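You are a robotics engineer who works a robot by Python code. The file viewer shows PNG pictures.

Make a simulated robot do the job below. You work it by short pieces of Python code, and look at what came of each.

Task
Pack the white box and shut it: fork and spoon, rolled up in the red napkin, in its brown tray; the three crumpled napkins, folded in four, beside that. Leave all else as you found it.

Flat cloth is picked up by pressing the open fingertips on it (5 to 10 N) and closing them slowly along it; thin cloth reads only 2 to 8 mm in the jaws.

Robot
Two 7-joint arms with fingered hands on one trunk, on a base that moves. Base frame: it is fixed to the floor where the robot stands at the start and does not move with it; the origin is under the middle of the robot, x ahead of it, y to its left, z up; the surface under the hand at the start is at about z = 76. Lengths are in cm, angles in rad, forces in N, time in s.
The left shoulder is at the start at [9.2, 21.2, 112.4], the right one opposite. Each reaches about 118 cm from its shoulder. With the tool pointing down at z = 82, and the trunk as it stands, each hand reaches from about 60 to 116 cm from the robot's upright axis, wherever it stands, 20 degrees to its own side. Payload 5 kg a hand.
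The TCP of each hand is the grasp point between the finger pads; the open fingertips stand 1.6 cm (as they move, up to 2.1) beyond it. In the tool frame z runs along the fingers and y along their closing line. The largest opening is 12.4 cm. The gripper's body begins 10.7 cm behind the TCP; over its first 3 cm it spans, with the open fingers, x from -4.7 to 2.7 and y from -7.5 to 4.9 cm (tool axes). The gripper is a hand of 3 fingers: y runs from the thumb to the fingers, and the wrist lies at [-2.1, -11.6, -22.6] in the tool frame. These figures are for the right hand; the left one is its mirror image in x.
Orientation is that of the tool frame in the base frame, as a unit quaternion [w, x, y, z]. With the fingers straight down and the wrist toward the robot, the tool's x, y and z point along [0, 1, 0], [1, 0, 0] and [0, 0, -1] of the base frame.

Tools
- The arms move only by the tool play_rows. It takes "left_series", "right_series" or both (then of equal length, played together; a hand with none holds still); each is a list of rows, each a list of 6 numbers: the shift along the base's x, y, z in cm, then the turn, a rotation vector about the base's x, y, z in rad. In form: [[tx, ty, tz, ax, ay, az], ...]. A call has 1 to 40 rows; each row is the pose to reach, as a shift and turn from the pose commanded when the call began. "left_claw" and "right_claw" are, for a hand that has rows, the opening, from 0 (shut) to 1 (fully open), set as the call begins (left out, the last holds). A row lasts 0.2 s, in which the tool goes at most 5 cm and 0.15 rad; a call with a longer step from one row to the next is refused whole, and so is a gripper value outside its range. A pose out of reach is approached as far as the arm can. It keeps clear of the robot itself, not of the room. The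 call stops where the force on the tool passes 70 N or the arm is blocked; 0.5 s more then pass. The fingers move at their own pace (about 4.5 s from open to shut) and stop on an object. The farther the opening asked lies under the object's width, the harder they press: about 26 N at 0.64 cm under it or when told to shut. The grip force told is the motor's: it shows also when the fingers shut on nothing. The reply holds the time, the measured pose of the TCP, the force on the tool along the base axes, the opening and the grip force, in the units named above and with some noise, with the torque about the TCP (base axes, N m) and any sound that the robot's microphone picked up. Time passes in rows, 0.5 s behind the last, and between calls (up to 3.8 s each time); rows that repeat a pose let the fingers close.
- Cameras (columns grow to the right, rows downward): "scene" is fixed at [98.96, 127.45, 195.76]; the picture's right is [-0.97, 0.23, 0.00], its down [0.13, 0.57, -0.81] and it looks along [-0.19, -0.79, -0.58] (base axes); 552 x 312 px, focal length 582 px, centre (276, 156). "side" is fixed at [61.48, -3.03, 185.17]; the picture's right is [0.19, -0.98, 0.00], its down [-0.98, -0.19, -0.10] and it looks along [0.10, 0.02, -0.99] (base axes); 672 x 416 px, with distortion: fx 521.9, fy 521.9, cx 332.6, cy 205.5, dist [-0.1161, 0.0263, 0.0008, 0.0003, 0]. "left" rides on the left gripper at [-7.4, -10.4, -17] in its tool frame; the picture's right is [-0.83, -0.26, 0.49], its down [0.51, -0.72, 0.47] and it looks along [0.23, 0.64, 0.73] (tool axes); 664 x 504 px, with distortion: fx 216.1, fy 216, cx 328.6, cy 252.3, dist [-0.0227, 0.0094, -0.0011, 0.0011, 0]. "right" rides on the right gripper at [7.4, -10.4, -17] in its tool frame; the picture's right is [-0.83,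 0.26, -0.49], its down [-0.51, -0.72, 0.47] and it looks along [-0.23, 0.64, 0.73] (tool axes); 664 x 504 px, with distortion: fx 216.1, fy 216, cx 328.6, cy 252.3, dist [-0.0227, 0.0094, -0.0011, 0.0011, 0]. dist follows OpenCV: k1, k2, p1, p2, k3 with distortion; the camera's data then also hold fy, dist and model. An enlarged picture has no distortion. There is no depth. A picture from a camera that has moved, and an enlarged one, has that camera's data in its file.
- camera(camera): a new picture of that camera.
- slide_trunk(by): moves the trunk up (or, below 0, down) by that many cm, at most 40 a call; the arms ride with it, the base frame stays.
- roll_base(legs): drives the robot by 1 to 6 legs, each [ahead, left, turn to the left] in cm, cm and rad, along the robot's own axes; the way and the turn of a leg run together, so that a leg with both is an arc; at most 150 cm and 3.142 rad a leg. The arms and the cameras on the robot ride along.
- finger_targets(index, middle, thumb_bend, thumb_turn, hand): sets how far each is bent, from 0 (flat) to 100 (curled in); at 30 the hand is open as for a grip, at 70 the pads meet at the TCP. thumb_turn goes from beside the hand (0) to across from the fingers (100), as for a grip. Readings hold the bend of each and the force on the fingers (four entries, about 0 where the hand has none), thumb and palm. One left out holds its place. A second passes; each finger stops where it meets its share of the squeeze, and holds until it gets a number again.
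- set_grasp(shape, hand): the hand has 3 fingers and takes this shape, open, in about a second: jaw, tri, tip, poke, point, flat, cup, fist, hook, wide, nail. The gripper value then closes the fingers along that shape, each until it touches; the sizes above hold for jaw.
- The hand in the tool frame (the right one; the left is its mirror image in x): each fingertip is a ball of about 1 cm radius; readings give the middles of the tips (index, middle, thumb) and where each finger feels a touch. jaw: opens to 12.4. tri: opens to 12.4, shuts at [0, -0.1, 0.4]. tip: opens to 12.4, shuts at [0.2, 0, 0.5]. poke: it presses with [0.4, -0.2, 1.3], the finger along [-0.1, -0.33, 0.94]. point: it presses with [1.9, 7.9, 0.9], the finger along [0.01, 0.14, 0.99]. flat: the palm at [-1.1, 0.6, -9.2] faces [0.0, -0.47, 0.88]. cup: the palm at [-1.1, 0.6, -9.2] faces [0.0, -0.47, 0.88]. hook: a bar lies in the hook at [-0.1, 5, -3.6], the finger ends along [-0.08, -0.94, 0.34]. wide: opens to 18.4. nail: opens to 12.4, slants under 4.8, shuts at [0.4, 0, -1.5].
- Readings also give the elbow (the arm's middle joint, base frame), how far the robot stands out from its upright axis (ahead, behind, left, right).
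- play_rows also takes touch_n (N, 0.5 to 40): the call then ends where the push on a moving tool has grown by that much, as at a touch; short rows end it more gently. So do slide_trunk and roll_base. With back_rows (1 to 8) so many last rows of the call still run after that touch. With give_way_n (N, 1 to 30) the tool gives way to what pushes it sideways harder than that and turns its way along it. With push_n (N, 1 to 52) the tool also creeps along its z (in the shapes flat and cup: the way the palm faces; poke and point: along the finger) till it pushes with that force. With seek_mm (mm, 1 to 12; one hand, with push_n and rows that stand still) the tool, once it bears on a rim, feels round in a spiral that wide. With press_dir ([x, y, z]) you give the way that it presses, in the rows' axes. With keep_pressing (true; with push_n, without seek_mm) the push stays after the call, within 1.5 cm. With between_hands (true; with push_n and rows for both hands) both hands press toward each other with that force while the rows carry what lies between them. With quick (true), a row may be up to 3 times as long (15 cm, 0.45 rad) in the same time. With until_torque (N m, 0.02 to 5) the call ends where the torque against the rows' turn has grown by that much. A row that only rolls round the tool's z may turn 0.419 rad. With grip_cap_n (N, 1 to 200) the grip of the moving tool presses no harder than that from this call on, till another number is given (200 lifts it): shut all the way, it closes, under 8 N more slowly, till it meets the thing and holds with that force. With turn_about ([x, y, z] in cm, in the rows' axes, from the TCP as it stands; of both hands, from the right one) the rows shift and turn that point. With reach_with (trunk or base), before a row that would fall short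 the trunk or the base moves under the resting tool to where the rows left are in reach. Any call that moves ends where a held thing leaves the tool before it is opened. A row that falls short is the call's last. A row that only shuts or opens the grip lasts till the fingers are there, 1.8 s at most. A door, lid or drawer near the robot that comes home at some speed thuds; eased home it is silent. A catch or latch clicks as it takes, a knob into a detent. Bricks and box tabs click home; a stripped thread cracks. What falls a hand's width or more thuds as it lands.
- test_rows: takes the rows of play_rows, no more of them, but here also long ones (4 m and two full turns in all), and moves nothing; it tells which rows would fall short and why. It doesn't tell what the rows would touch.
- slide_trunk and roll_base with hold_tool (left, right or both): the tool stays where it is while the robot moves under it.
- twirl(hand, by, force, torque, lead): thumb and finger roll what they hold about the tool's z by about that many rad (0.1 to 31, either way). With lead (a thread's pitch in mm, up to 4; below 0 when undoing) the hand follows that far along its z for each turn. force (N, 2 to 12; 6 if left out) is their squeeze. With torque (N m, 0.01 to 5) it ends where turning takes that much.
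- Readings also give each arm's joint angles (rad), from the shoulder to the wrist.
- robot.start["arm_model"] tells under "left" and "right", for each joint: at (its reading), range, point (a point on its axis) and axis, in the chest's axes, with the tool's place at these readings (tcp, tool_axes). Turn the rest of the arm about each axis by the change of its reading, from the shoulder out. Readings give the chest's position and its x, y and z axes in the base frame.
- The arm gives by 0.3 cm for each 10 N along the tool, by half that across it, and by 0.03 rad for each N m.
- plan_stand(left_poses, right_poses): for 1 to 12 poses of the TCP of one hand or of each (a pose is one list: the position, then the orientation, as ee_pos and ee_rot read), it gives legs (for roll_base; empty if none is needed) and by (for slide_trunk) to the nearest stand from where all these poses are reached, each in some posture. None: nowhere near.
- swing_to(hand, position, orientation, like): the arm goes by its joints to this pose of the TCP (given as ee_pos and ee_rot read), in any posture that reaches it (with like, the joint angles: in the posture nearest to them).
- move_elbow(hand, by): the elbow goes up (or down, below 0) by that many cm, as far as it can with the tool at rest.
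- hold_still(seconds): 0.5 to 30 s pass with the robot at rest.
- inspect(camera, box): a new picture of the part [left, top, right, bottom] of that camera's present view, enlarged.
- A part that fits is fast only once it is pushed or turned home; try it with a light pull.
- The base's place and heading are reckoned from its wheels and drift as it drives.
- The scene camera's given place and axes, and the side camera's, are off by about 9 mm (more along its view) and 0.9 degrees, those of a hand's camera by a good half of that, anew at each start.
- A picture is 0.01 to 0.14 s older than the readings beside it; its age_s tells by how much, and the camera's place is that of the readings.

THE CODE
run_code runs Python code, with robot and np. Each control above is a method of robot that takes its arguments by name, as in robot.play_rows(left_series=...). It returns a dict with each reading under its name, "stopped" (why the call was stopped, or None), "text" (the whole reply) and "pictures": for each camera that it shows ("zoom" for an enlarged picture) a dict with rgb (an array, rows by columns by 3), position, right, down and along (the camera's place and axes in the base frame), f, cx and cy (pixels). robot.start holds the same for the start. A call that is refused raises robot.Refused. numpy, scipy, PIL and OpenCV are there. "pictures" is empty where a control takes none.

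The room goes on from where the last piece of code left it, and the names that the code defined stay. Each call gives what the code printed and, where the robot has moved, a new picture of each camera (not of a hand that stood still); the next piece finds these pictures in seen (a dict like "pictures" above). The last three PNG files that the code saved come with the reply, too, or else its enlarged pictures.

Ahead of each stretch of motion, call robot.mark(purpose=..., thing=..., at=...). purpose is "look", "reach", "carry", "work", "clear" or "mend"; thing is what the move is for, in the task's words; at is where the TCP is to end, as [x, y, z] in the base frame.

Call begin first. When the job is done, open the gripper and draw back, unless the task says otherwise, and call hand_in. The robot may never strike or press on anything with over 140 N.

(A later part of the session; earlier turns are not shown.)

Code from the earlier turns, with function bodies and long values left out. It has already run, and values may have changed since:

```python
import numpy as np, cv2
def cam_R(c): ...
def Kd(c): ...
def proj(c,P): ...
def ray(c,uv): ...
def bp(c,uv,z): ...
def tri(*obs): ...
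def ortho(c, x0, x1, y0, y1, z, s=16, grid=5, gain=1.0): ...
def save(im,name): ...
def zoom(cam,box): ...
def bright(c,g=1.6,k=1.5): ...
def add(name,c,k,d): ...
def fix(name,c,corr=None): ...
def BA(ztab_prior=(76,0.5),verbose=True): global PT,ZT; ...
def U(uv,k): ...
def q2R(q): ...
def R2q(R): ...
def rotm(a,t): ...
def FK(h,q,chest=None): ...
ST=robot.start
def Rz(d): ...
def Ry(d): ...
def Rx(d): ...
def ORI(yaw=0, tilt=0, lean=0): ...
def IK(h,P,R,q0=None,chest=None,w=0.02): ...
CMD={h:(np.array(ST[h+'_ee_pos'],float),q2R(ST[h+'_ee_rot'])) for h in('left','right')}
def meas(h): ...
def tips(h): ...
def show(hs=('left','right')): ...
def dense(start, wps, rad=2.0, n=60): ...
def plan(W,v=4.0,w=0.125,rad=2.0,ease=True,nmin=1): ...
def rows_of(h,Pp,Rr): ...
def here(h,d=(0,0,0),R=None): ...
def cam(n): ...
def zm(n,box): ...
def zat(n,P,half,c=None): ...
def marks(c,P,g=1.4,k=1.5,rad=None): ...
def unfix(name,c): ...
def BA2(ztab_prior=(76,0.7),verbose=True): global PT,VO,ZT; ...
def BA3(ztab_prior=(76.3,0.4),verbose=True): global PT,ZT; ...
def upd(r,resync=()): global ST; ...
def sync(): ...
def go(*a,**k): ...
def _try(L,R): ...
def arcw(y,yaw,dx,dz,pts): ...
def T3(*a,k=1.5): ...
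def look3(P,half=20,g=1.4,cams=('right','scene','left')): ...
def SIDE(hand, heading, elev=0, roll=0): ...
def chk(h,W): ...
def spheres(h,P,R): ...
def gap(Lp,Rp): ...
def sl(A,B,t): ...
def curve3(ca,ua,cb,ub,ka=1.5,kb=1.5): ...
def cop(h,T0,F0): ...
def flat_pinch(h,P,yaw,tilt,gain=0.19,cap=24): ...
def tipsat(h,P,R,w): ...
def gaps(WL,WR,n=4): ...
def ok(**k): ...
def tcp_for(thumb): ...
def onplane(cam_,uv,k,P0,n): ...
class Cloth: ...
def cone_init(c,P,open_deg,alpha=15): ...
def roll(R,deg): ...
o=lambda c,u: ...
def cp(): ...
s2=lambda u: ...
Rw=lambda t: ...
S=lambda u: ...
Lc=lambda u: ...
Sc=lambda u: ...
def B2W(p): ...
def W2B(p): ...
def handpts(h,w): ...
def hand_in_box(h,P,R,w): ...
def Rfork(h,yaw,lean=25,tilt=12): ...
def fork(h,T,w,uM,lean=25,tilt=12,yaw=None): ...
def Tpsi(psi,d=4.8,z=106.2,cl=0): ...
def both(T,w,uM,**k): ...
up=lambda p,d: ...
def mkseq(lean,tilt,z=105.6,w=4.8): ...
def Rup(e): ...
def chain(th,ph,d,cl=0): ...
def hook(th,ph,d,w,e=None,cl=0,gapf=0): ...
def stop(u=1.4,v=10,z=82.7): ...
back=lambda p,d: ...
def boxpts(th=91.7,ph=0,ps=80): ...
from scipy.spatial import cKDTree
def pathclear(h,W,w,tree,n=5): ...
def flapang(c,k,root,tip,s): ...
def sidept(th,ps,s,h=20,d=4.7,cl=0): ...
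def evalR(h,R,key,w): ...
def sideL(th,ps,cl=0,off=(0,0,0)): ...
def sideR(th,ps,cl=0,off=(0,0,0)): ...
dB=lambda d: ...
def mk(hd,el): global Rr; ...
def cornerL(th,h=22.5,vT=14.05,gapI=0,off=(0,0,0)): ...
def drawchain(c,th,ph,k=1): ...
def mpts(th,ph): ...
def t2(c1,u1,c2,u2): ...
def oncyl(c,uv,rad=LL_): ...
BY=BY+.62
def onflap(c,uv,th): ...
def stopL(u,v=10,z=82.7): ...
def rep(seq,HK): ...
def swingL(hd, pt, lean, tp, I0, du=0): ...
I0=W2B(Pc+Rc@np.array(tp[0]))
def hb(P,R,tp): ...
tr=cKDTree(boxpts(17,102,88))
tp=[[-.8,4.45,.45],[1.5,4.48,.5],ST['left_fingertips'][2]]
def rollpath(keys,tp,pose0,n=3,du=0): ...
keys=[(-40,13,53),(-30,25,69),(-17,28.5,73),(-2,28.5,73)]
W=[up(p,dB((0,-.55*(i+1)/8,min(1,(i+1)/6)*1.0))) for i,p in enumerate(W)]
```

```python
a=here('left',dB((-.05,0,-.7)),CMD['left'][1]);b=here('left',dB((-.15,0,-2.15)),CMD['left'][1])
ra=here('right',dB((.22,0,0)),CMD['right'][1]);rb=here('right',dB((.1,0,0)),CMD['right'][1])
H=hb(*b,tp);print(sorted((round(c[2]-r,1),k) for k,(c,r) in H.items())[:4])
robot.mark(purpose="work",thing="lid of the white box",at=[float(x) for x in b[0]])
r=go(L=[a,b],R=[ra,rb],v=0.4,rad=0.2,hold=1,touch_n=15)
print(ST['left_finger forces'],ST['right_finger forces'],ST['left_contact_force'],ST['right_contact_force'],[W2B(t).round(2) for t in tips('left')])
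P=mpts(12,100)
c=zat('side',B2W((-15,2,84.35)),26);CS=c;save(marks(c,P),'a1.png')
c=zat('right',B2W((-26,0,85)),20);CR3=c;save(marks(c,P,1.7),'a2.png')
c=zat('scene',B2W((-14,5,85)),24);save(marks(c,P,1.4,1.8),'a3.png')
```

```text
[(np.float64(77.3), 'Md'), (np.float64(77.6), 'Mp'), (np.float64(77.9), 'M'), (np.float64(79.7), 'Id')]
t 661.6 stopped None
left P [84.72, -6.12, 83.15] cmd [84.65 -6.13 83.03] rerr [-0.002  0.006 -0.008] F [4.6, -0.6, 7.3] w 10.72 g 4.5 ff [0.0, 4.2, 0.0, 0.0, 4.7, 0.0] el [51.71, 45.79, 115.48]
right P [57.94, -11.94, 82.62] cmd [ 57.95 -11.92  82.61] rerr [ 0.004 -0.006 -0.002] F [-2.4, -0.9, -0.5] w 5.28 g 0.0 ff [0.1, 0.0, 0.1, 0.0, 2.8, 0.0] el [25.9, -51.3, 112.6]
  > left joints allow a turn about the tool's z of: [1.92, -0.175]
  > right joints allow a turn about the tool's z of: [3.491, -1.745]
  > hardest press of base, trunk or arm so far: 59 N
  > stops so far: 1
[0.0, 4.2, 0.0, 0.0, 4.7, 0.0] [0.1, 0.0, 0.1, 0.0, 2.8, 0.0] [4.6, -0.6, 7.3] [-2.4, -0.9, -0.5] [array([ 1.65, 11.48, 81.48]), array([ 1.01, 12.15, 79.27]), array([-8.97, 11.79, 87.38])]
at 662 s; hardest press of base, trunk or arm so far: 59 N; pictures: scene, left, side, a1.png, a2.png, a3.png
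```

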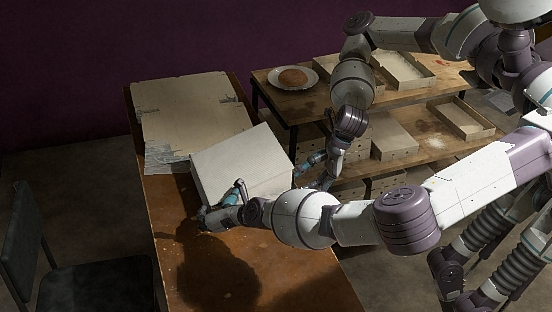

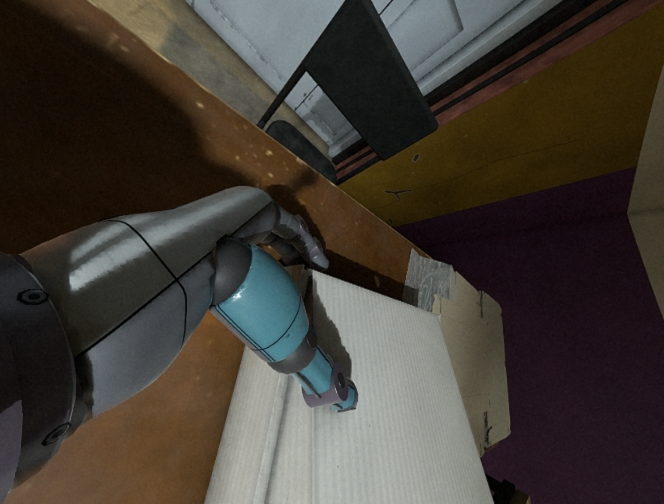

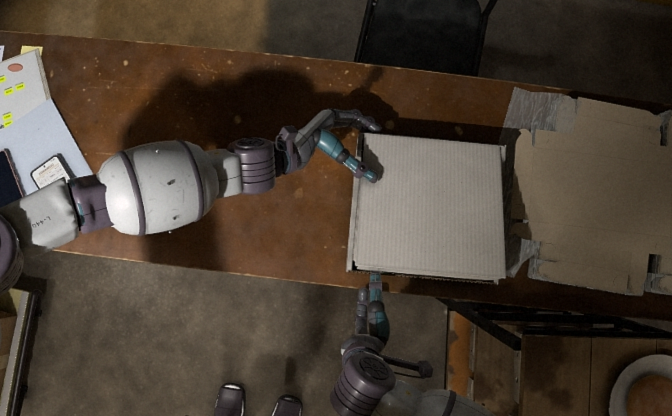

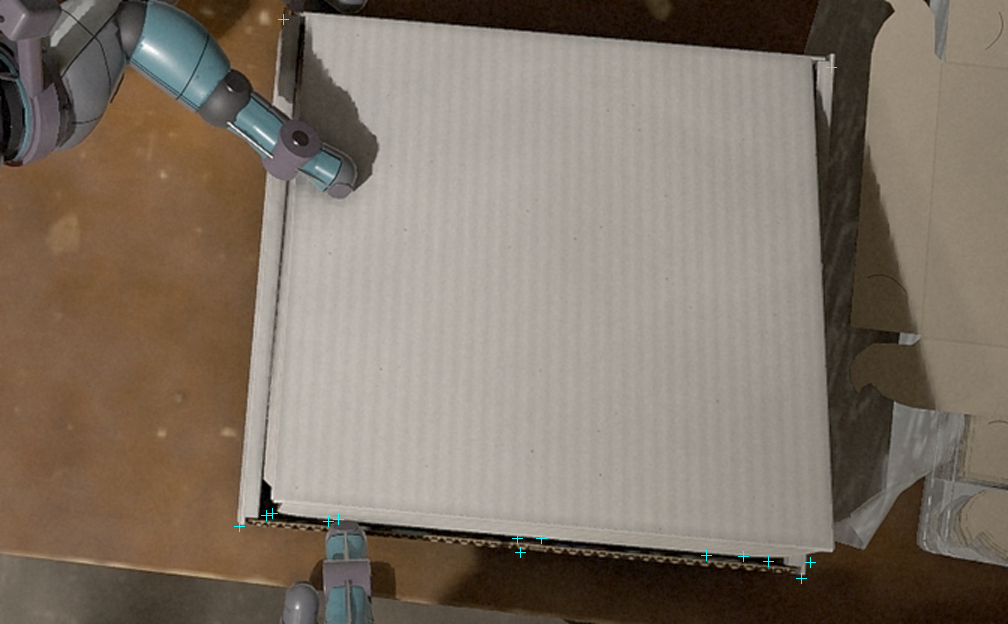

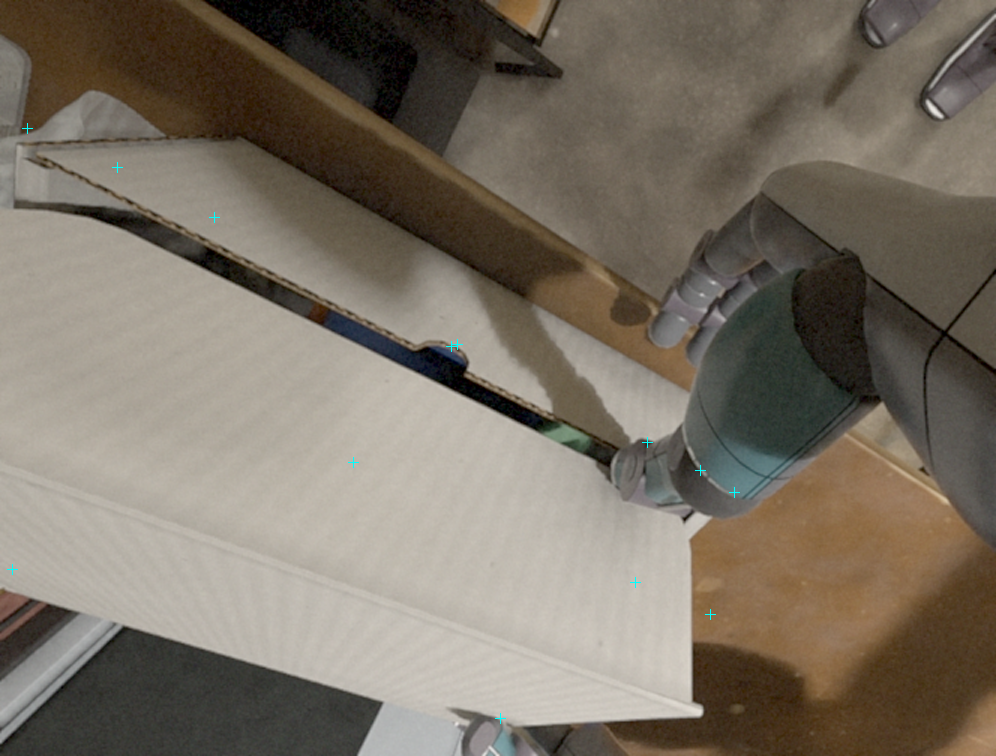

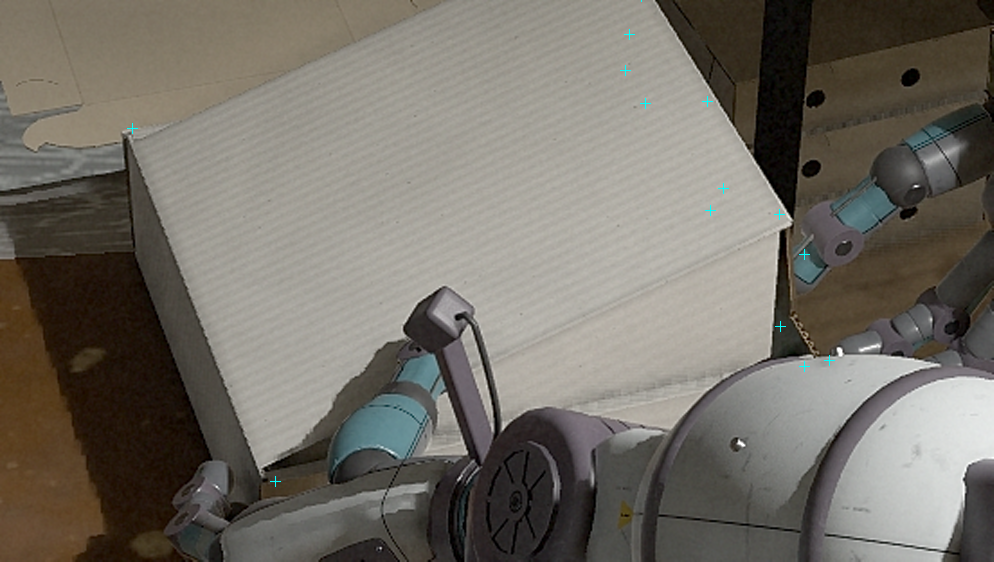

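```python
print(ST['left_touch'],ST['left_fingertips'])
def pitchL(p,deg,ax=(1.0,12,81.5),d=(0,0,0)):
    Q=Rz(BY)@Ry(-deg)@Rz(-BY);A=B2W(ax);return A+Q@(p[0]-A)+dB(d),Q@p[1]
b=pitchL(CMD['left'],7.5,d=(0,0,-.25))
print([W2B(b[0]+b[1]@np.array(t)).round(1).tolist() for t in tp])
H=hb(*b,tp);print(sorted((round(c[2]-r,1),k) for k,(c,r) in H.items())[:4])
if ok(L=[b]):
    robot.mark(purpose="work",thing="lid of the white box",at=[float(x) for x in b[0]])
    r=go(L=[b],v=0.3,w=0.025,hold=1,touch_n=12)
    print(ST['left_finger forces'],ST['right_finger forces'],ST['left_contact_force'],ST['right_contact_force'],[W2B(t).round(2) for t in tips('left')])
    P=mpts(12,100)
    c=zat('side',B2W((-15,2,84.35)),26);CS=c;save(marks(c,P),'a1.png')
    c=zat('right',B2W((-26,0,85)),20);CR3=c;save(marks(c,P,1.7),'a2.png')
    c=zat('scene',B2W((-14,5,85)),24);save(marks(c,P,1.4,1.8),'a3.png')
```

```text
[None, [1.75, 4.1, 0.6], [1.08, -7.8, 0.04]] [[-0.88, 4.06, 0.42], [1.4, 4.78, 0.49], [0.31, -8.02, -0.17]]
[[1.9, 11.5, 81.0], [1.0, 12.2, 79.0], [-9.9, 11.9, 85.5]]
[(np.float64(77.5), 'Md'), (np.float64(77.8), 'Mp'), (np.float64(77.9), 'M'), (np.float64(79.9), 'Id')]
2 rows: every row is in reach
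t 663.7 stopped None
left P [84.54, -6.12, 82.57] cmd [84.48 -6.15 82.35] rerr [-0.005  0.02  -0.001] F [6.0, -1.5, 9.6] w 10.62 g 5.4 ff [0.0, 1.3, 0.0, 0.0, 9.3, 0.1] el [49.3, 47.61, 109.4]
  > left joints allow a turn about the tool's z of: [1.745, -0.349]
  > hardest press of base, trunk or arm so far: 59 N
  > stops so far: 1
[0.0, 1.3, 0.0, 0.0, 9.3, 0.1] [0.0, 0.0, 0.1, 0.0, 5.7, 0.1] [6.0, -1.5, 9.6] [-4.9, -0.8, -1.7] [array([ 1.64, 11.53, 81.35]), array([ 1.05, 12.14, 79.06]), array([-9.46, 11.71, 85.93])]
at 664 s; hardest press of base, trunk or arm so far: 59 N; pictures: scene, left, side, a1.png, a2.png, a3.png
```

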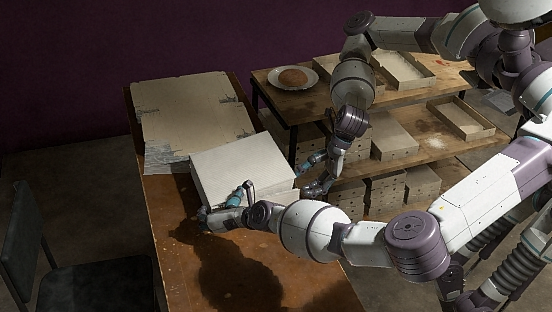

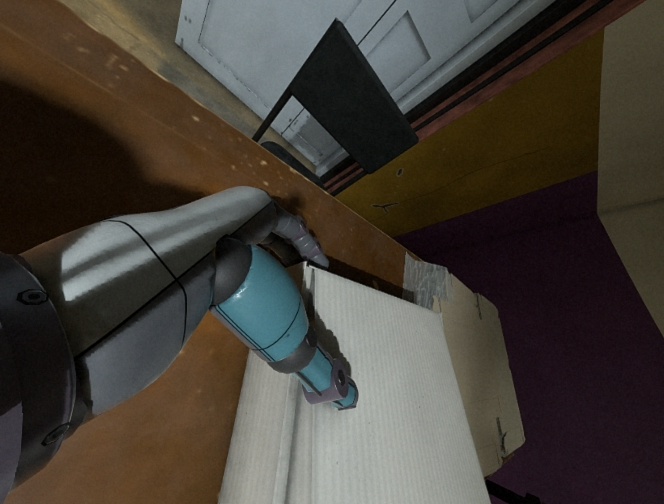

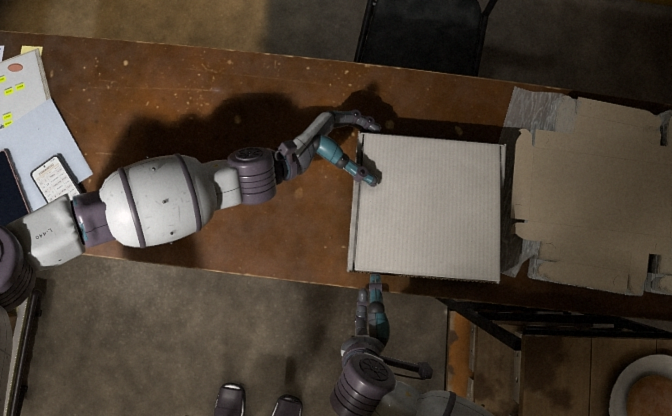

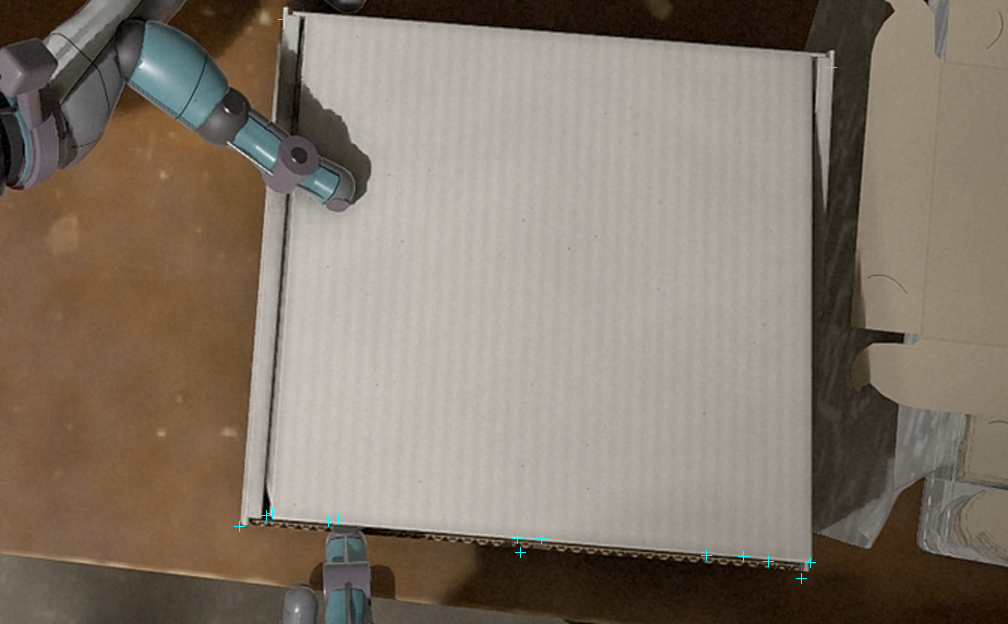

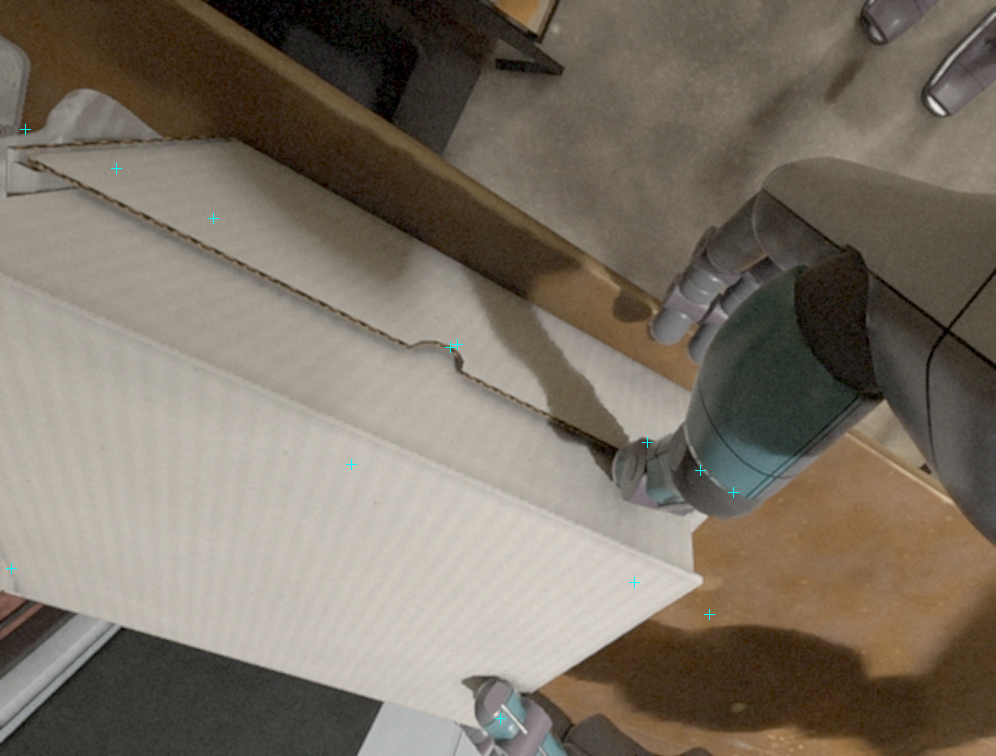

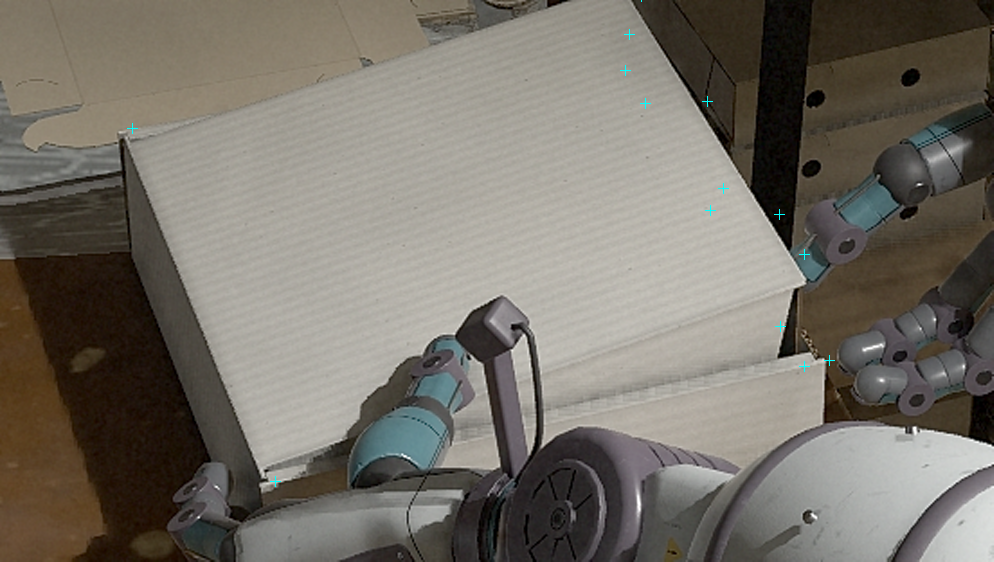

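```python
Rc=CMD['right'][1];hpT=handpts('right',5.5)['T'][0]
thp=lambda u,v,z,R=None:(B2W((u,v,z))-(Rc if R is None else R)@hpT,Rc if R is None else R)
WR=[thp(-28.3,9.0,86.5),thp(-28.2,6.5,90.4),thp(-25.3,4,90.7),thp(-25.25,4,89.8)]
print(pathclear('right',WR,5.5,cKDTree(boxpts(9,98,89)+[.25,0,0])))
end=thp(-25.25,4,85.0)
H=hand_in_box('right',*end,5.5);print({k:v[0].round(1).tolist() for k,v in H.items() if k in('I','M','Md','Mp','Tip')})
if ok(R=WR+[end]):
    robot.mark(purpose="reach",thing="lid of the white box",at=[float(x) for x in WR[-1][0]])
    r=go(R=WR,v=1.8,rad=1.2,quiet=True)
    print(r['stopped'],ST['left_finger forces'],ST['right_finger forces'],ST['right_contact_force'])
    robot.mark(purpose="work",thing="lid of the white box",at=[float(x) for x in end[0]])
    r=go(R=[end],v=0.45,hold=2,touch_n=12)
    print(r['text'][:300])
    print(ST['left_finger forces'],ST['right_finger forces'],ST['left_contact_force'],ST['right_contact_force'],[W2B(t).round(2) for t in tips('right')])
    c=zat('side',B2W((-15,2,84.35)),26);CS=c;save(bright(c,1.4,1.5),'a1.png')
    c=zat('right',B2W((-26,0,85)),22);CR3=c;save(bright(c,1.6,1.5),'a2.png')
    c=zat('scene',B2W((-14,5,85)),24);save(bright(c,1.4,1.8),'a3.png')
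```

```text
[(-0.1, 'T'), (0.7, 'T'), (0.6, 'I'), (0.3, 'T')]
{'Tip': [-26.5, 4.0, 87.3], 'I': [-28.7, 3.2, 78.4], 'M': [-28.7, 5.6, 78.4], 'Md': [-30.6, 5.6, 77.6], 'Mp': [-33.0, 5.6, 78.1]}
5 rows: every row is in reach
stopped in row 6 (left hand): the held thing left the tool; the commanded pose is now the measured one [0.0, 1.0, 0.0, 0.1, 3.1, 0.0] [0.0, 0.0, 0.1, 0.0, 0.0, 0.1] [0.3, -0.4, -0.1]
t 669.6 stopped stopped in row 15 (left hand): the held thing left the tool; the commanded pose is now the measured one
right P [60.47, -16.83, 81.94] cmd [ 60.49 -16.82  81.89] rerr [0. 0. 0.] F [-0.2, -0.2, 2.6] w 5.54 g 0.0 ff [0.0, 0.0, 0.1, 0.0, 2.7, 0.0] el [23.49, -52.8, 114.31]
  > right joints allow a turn about the tool's z of: [1.222, -2.094]
  > hardest press of base, trunk or arm so far: 59 N
  > stops so far: 1
  > stopped in row 15 (left hand): the held thing left the tool; the commanded pose is now the measured one
t: 669.6
left_ee_pos: [84.31, -6.2, 82.4]
left_ee_rot: [0.311, 0.411, 0.693, -0.504]
left_contact_force: [1.2, -1.5, 0.2]
left_wrist_torque: [0.13, 0.05, 0.1]
left_width: 11.23
left_grip_force: 0.2
left_shape: fingers
left_bend: [50.0, 47.0, 18.0, 100.0]
left_finger forces: [0.0, 0.6, 0.0, 0.1, 0.1,
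[0.0, 0.6, 0.0, 0.1, 0.1, 0.0] [0.0, 0.0, 0.1, 0.0, 2.7, 0.0] [1.2, -1.5, 0.2] [-0.2, -0.2, 2.6] [array([-28.75,   3.25,  78.39]), array([-28.74,   5.61,  78.43]), array([-25.18,   4.04,  85.29])]
at 670 s; hardest press of base, trunk or arm so far: 59 N; pictures: scene, right, left, side, a1.png, a2.png, a3.png
```

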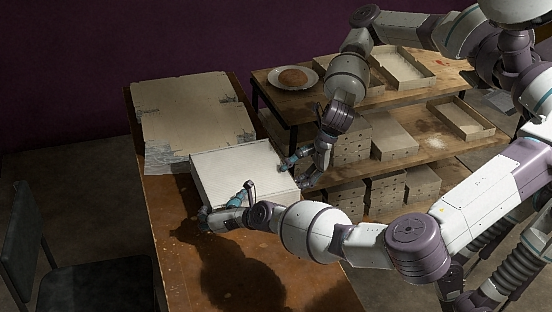

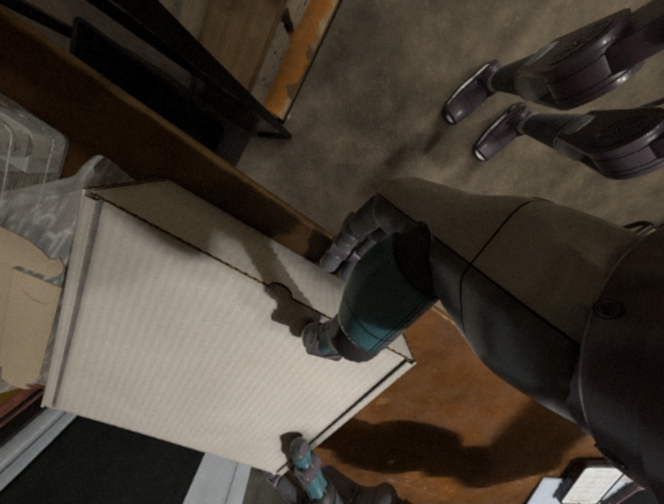

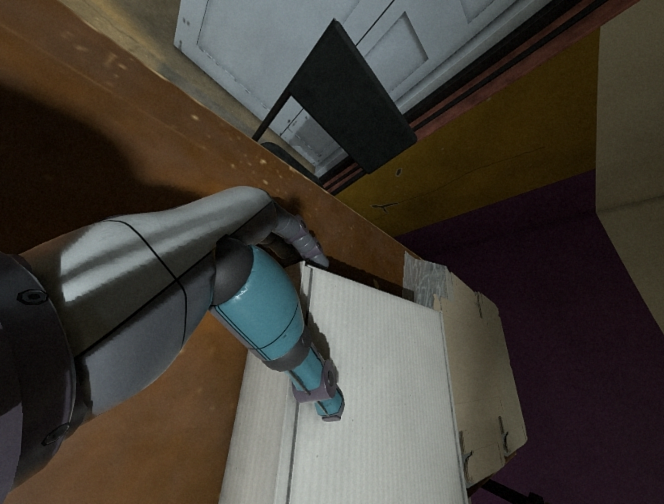

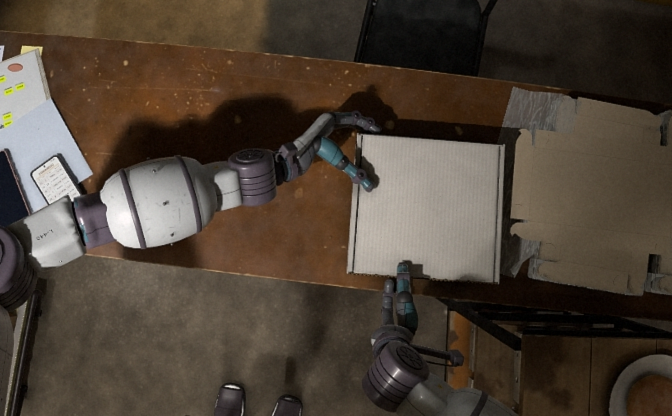

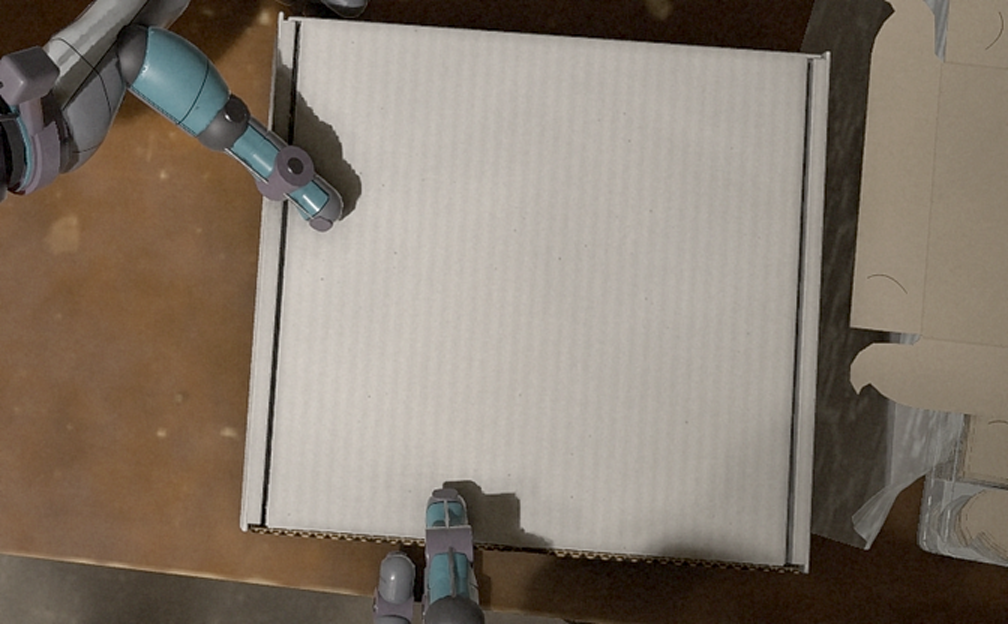

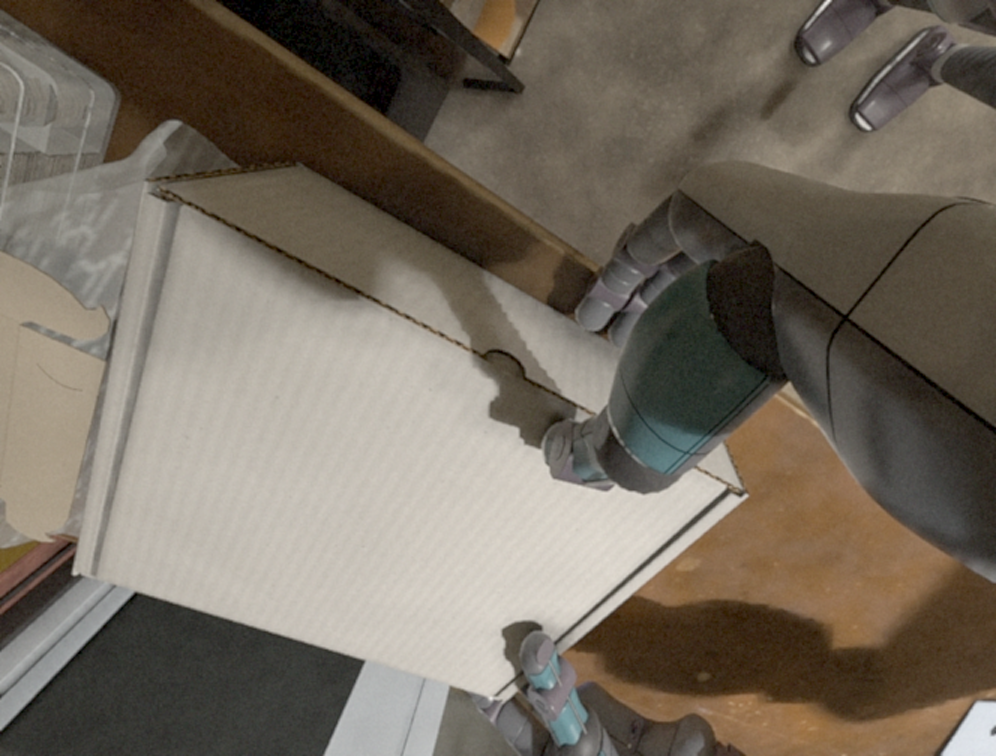

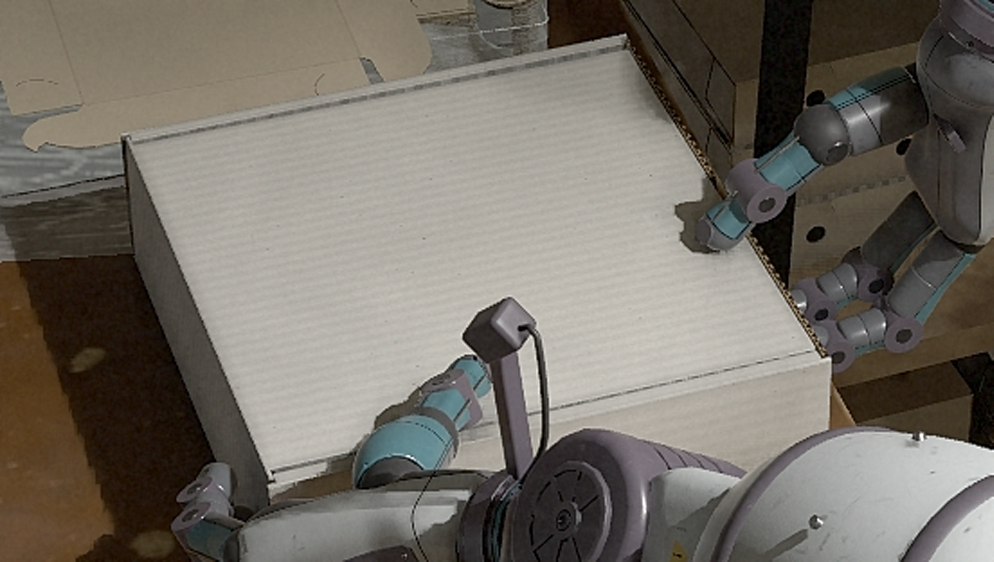

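```python
c=zat('scene',B2W((-25,12,84.35)),6);save(bright(c,1.3,1.6),'a1.png')
c=zat('right',B2W((-26,-11,84.35)),7);save(bright(c,1.6,1.4),'a2.png')
c=zat('right',B2W((-26.8,0,84.35)),4);save(bright(c,1.6,1.4),'a3.png')
print([W2B(t).round(2) for t in tips('left')],ST['left_joint angles'],ST['right_joint angles'])
print(robot.start.get('left_ee_pos'),robot.start.get('right_ee_pos'),robot.start.get('left_ee_rot'))
```

```text
[array([ 1.42, 11.46, 81.22]), array([ 0.76, 12.16, 79.05]), array([-10.64,  12.24,  85.06])] [1.641, 0.384, -1.73, 1.344, 0.634, -0.218, 2.491] [1.381, 1.206, -1.464, 2.257, 0.677, -1.124, -2.023]
[54.56, 35.2, 95.31] [68.36, -13.53, 89.83] [-0.002, 0.708, 0.707, -0.001]
at 670 s; hardest press of base, trunk or arm so far: 59 N; pictures: a1.png, a2.png, a3.png
```

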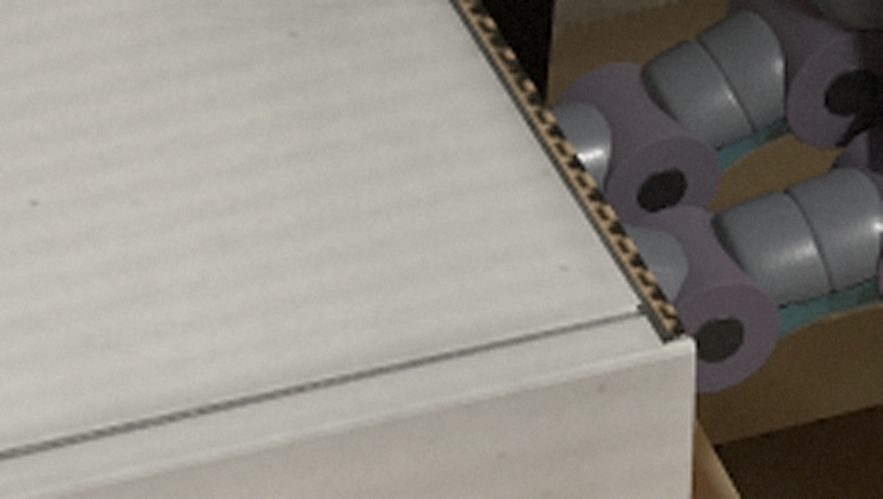

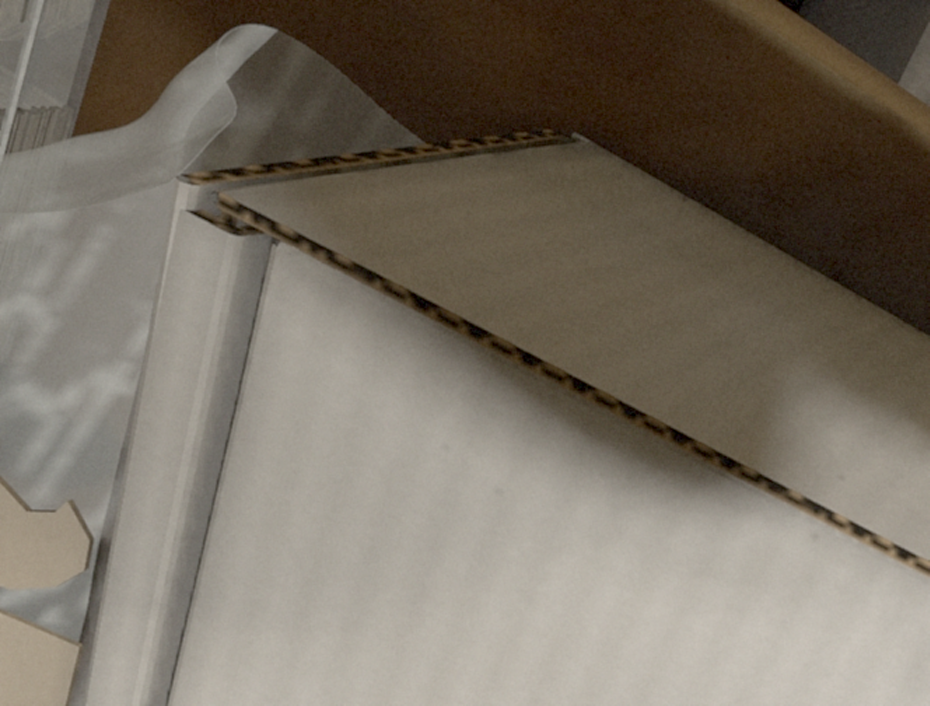

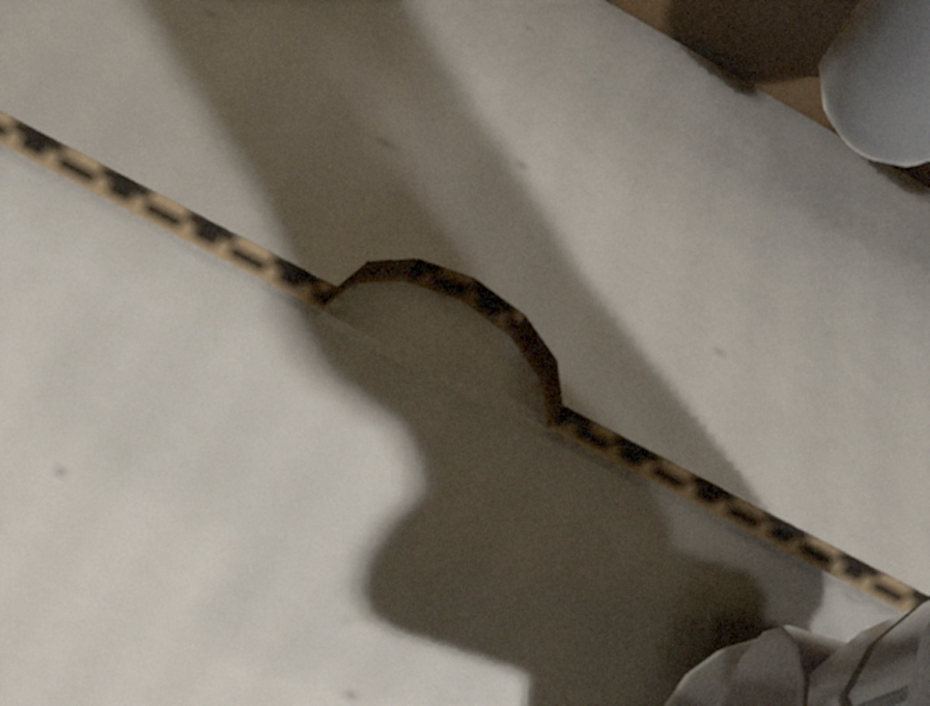

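```python
sync()
Rl=CMD['left'][1];Rr_=CMD['right'][1]
WL=[here('left',dB((.9,.8,1.6)),Rl),here('left',dB((1.6,4.5,6.0)),Rl)]
WR=[here('right',dB((-.2,0,1.8)),Rr_),here('right',dB((-3.5,0,6.5)),Rr_)]
WL2=[(np.array([80.,10,98]),sl(Rl,ORI(-25,15),.5)),(np.array([68.,24,104]),ORI(-15,15))]
WR2=[(np.array([54.5,-18.5,95]),Rup(-26)),(np.array([52.,-21,103]),Rup(-24))]
print(ok(L=WL+WL2,R=WR+WR2));chk('left',WL+WL2);chk('right',WR+WR2)
robot.mark(purpose="clear",thing="white box",at=[float(x) for x in WR[-1][0]])
r=go(L=WL,R=WR,v=2.2,rad=1.2)
c=zat('side',B2W((-14,0,84.35)),26);CS=c;save(bright(c,1.4,1.5),'a1.png')
c=zat('scene',B2W((-25,12,84.35)),6);save(bright(c,1.3,1.6),'a2.png')
c=zat('right',B2W((-26,-8,84.35)),12);save(bright(c,1.6,1.4),'a3.png')
```

```text
15 rows: right hand would fall short: row 9, 10, 11, 12, 13, 14, 15 (row 9: joint 4 at its end (1 is at the shoulder); short by 0.7 cm and 0.0 rad; the last pose is in reach with the trunk moved by 10.0 cm; with reach_with the robot looks for a place from which the rows are in reach)
False
left [85.3 -5.3 84. ] [ 1.67  0.4  -1.74  1.35  0.65 -0.21  2.49] 0.0 [[49.0, 48.0, 110.0], [73.0, 15.0, 94.0]]
left [85.6 -1.5 88.4] [ 1.77  0.48 -1.81  1.44  0.73 -0.2   2.49] 0.0 [[49.0, 52.0, 115.0], [74.0, 19.0, 98.0]]
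left [80. 10. 98.] [ 2.21  0.66 -2.08  1.78  0.86 -0.41  1.89] 0.0 [[46.0, 60.0, 132.0], [69.0, 26.0, 114.0]]
left [ 68.  24. 104.] [ 2.53  0.87 -2.26  2.26  0.62 -0.87  1.59] 0.0 [[36.0, 68.0, 140.0], [52.0, 30.0, 123.0]]
right [ 60.3 -16.8  83.7] [ 1.4   1.22 -1.45  2.28  0.71 -1.14 -2.03] 0.0 [[23.0, -53.0, 115.0], [46.0, -16.0, 104.0]]
right [ 57.  -17.2  88.4] [ 1.44  1.3  -1.42  2.4   0.76 -1.2  -2.02] 0.0 [[21.0, -54.0, 118.0], [42.0, -17.0, 109.0]]
right [ 54.5 -18.5  95. ] [ 1.45  1.4  -1.31  2.51  0.86 -1.23 -2.05] 0.13 [[17.0, -56.0, 121.0], [39.0, -18.0, 115.0]]
right [ 52. -21. 103.] [ 1.63  1.53 -1.26  2.51  1.16 -1.23 -2.22] 3.25 [[12.0, -57.0, 125.0], [40.0, -22.0, 123.0]]
t 671.2 stopped None
left P [85.41, -1.59, 88.33] cmd [85.56 -1.5  88.35] rerr [-0.003  0.012 -0.003] F [0.5, -1.5, 0.0] w 11.01 g 0.1 ff [0.0, 0.0, 0.0, 0.1, 0.0, 0.0] el [49.4, 51.82, 114.91]
right P [57.04, -17.16, 88.4] cmd [ 57.01 -17.22  88.39] rerr [-0.003  0.004 -0.002] F [0.4, -0.5, -0.3] w 5.44 g 0.0 ff [0.0, 0.0, 0.0, 0.0, 0.1, 0.1] el [20.82, -54.4, 117.4]
  > left joints allow a turn about the tool's z of: [2.094, -0.175]
  > right joints allow a turn about the tool's z of: [4.887, -1.92]
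  > hardest press of base, trunk or arm so far: 59 N
  > stops so far: 1
at 671 s; hardest press of base, trunk or arm so far: 59 N; pictures: scene, right, left, side, a1.png, a2.png, a3.png
```

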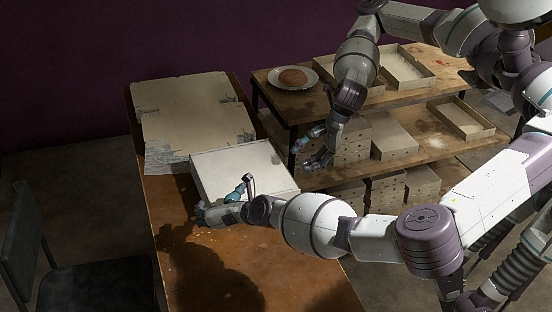

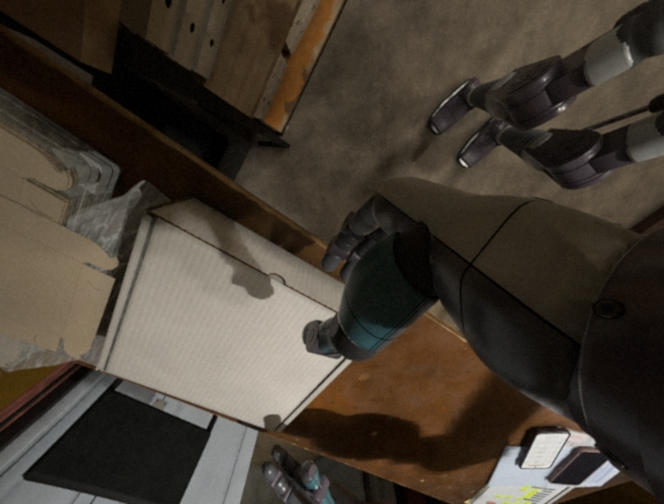

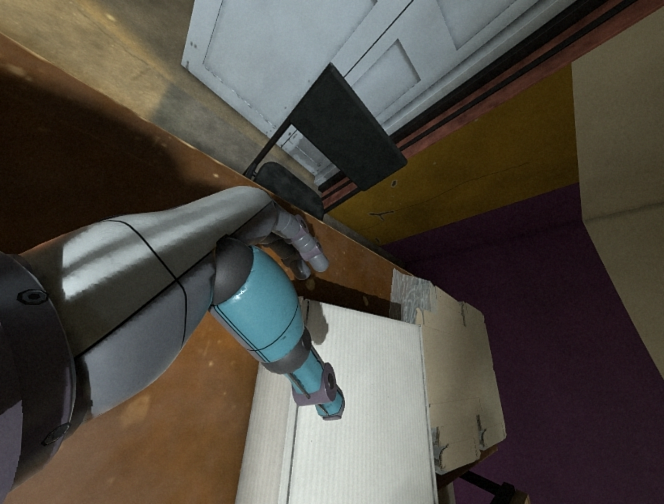

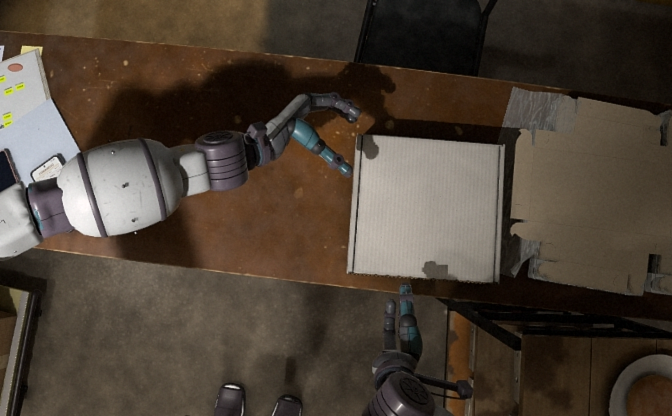

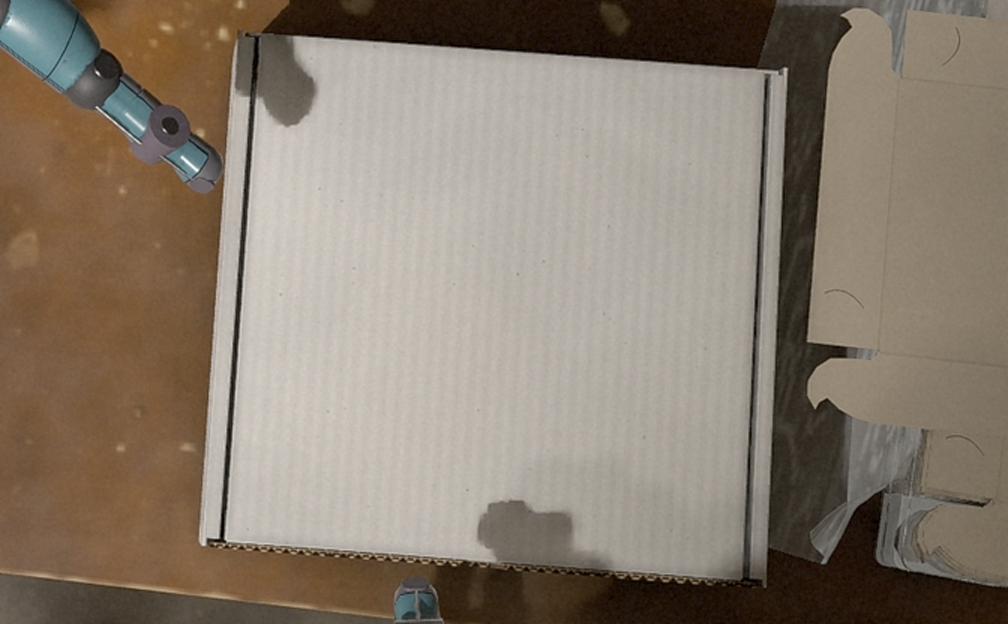

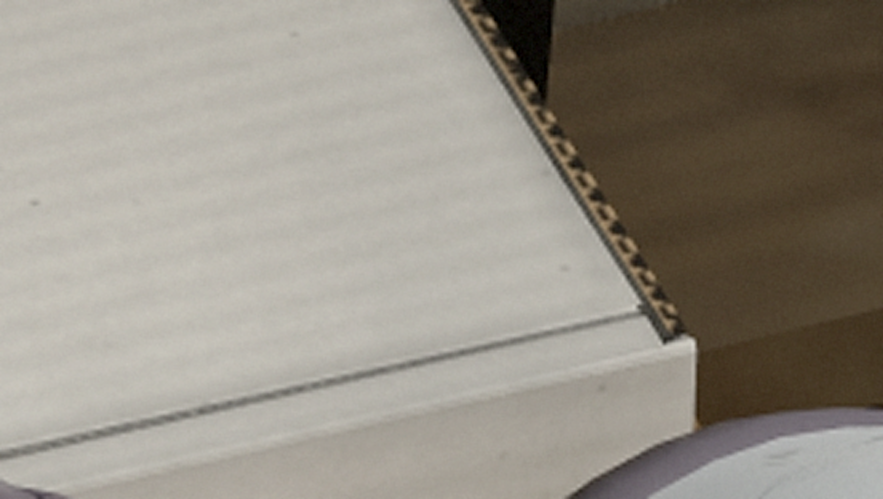

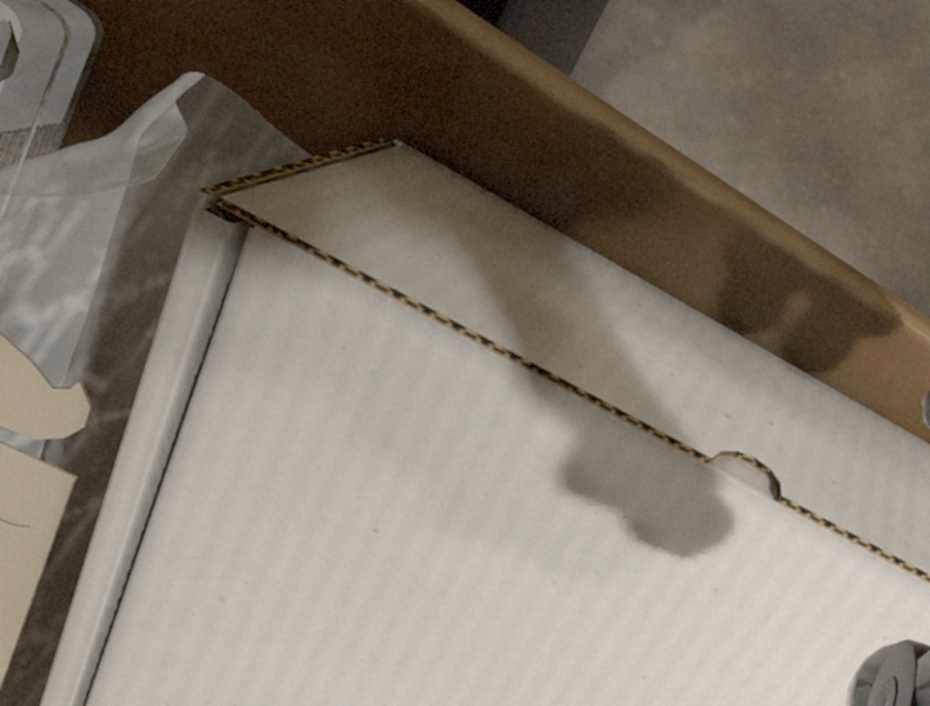

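```python
WL2=[(np.array([81.,9,96.5]),sl(Rl,ORI(-25,20),.4)),(np.array([73.,21,103]),sl(Rl,ORI(-20,20),.8))]
WR2=[(np.array([57.5,-19.5,97]),Rup(-21)),(np.array([58.5,-22.5,107]),Rup(-14))]
chk('left',WL2);chk('right',WR2)
if ok(L=WL2,R=WR2):
    robot.mark(purpose="clear",thing="white box",at=[float(x) for x in WR2[-1][0]])
    r=go(L=WL2,R=WR2,lc=12.4,rc=12.4,v=2.8)
    print(ST['left_width'],ST['right_width'])
    s0=robot.start['pictures']
    a=np.vstack([bright(s0['side'],1.4,1.3),bright(cam('side'),1.4,1.3)]);save(a,'a1.png')
    a=np.vstack([bright(s0['scene'],1.4,1.7),bright(cam('scene'),1.4,1.7)]);save(a,'a2.png')
    c=zat('scene',B2W((-14,0,82)),24);save(bright(c,1.3,1.8),'a3.png')
```

```text
left [81.   9.  96.5] [ 2.1   0.67 -2.01  1.75  0.75 -0.38  2.07] 0.0 [[46.0, 60.0, 128.0], [69.0, 26.0, 111.0]]
left [ 73.  21. 103.] [ 2.41  0.88 -2.18  2.11  0.62 -0.65  1.72] 0.0 [[38.0, 68.0, 137.0], [58.0, 32.0, 120.0]]
right [ 57.5 -19.5  97. ] [ 1.5   1.42 -1.34  2.49  0.82 -1.17 -2.05] 0.0 [[17.0, -56.0, 121.0], [40.0, -19.0, 116.0]]
right [ 58.5 -22.5 107. ] [ 1.63  1.54 -1.25  2.51  0.96 -1.12 -2.15] 0.2 [[12.0, -57.0, 125.0], [40.0, -23.0, 124.0]]
11 rows: right hand would fall short: row 10, 11 (row 10: joint 4 at its end (1 is at the shoulder); short by 1.1 cm and 0.017 rad; the last pose is in reach with the trunk moved by 5.0 cm; with reach_with the robot looks for a place from which the rows are in reach)
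at 671 s; hardest press of base, trunk or arm so far: 59 N; pictures: scene, side
```

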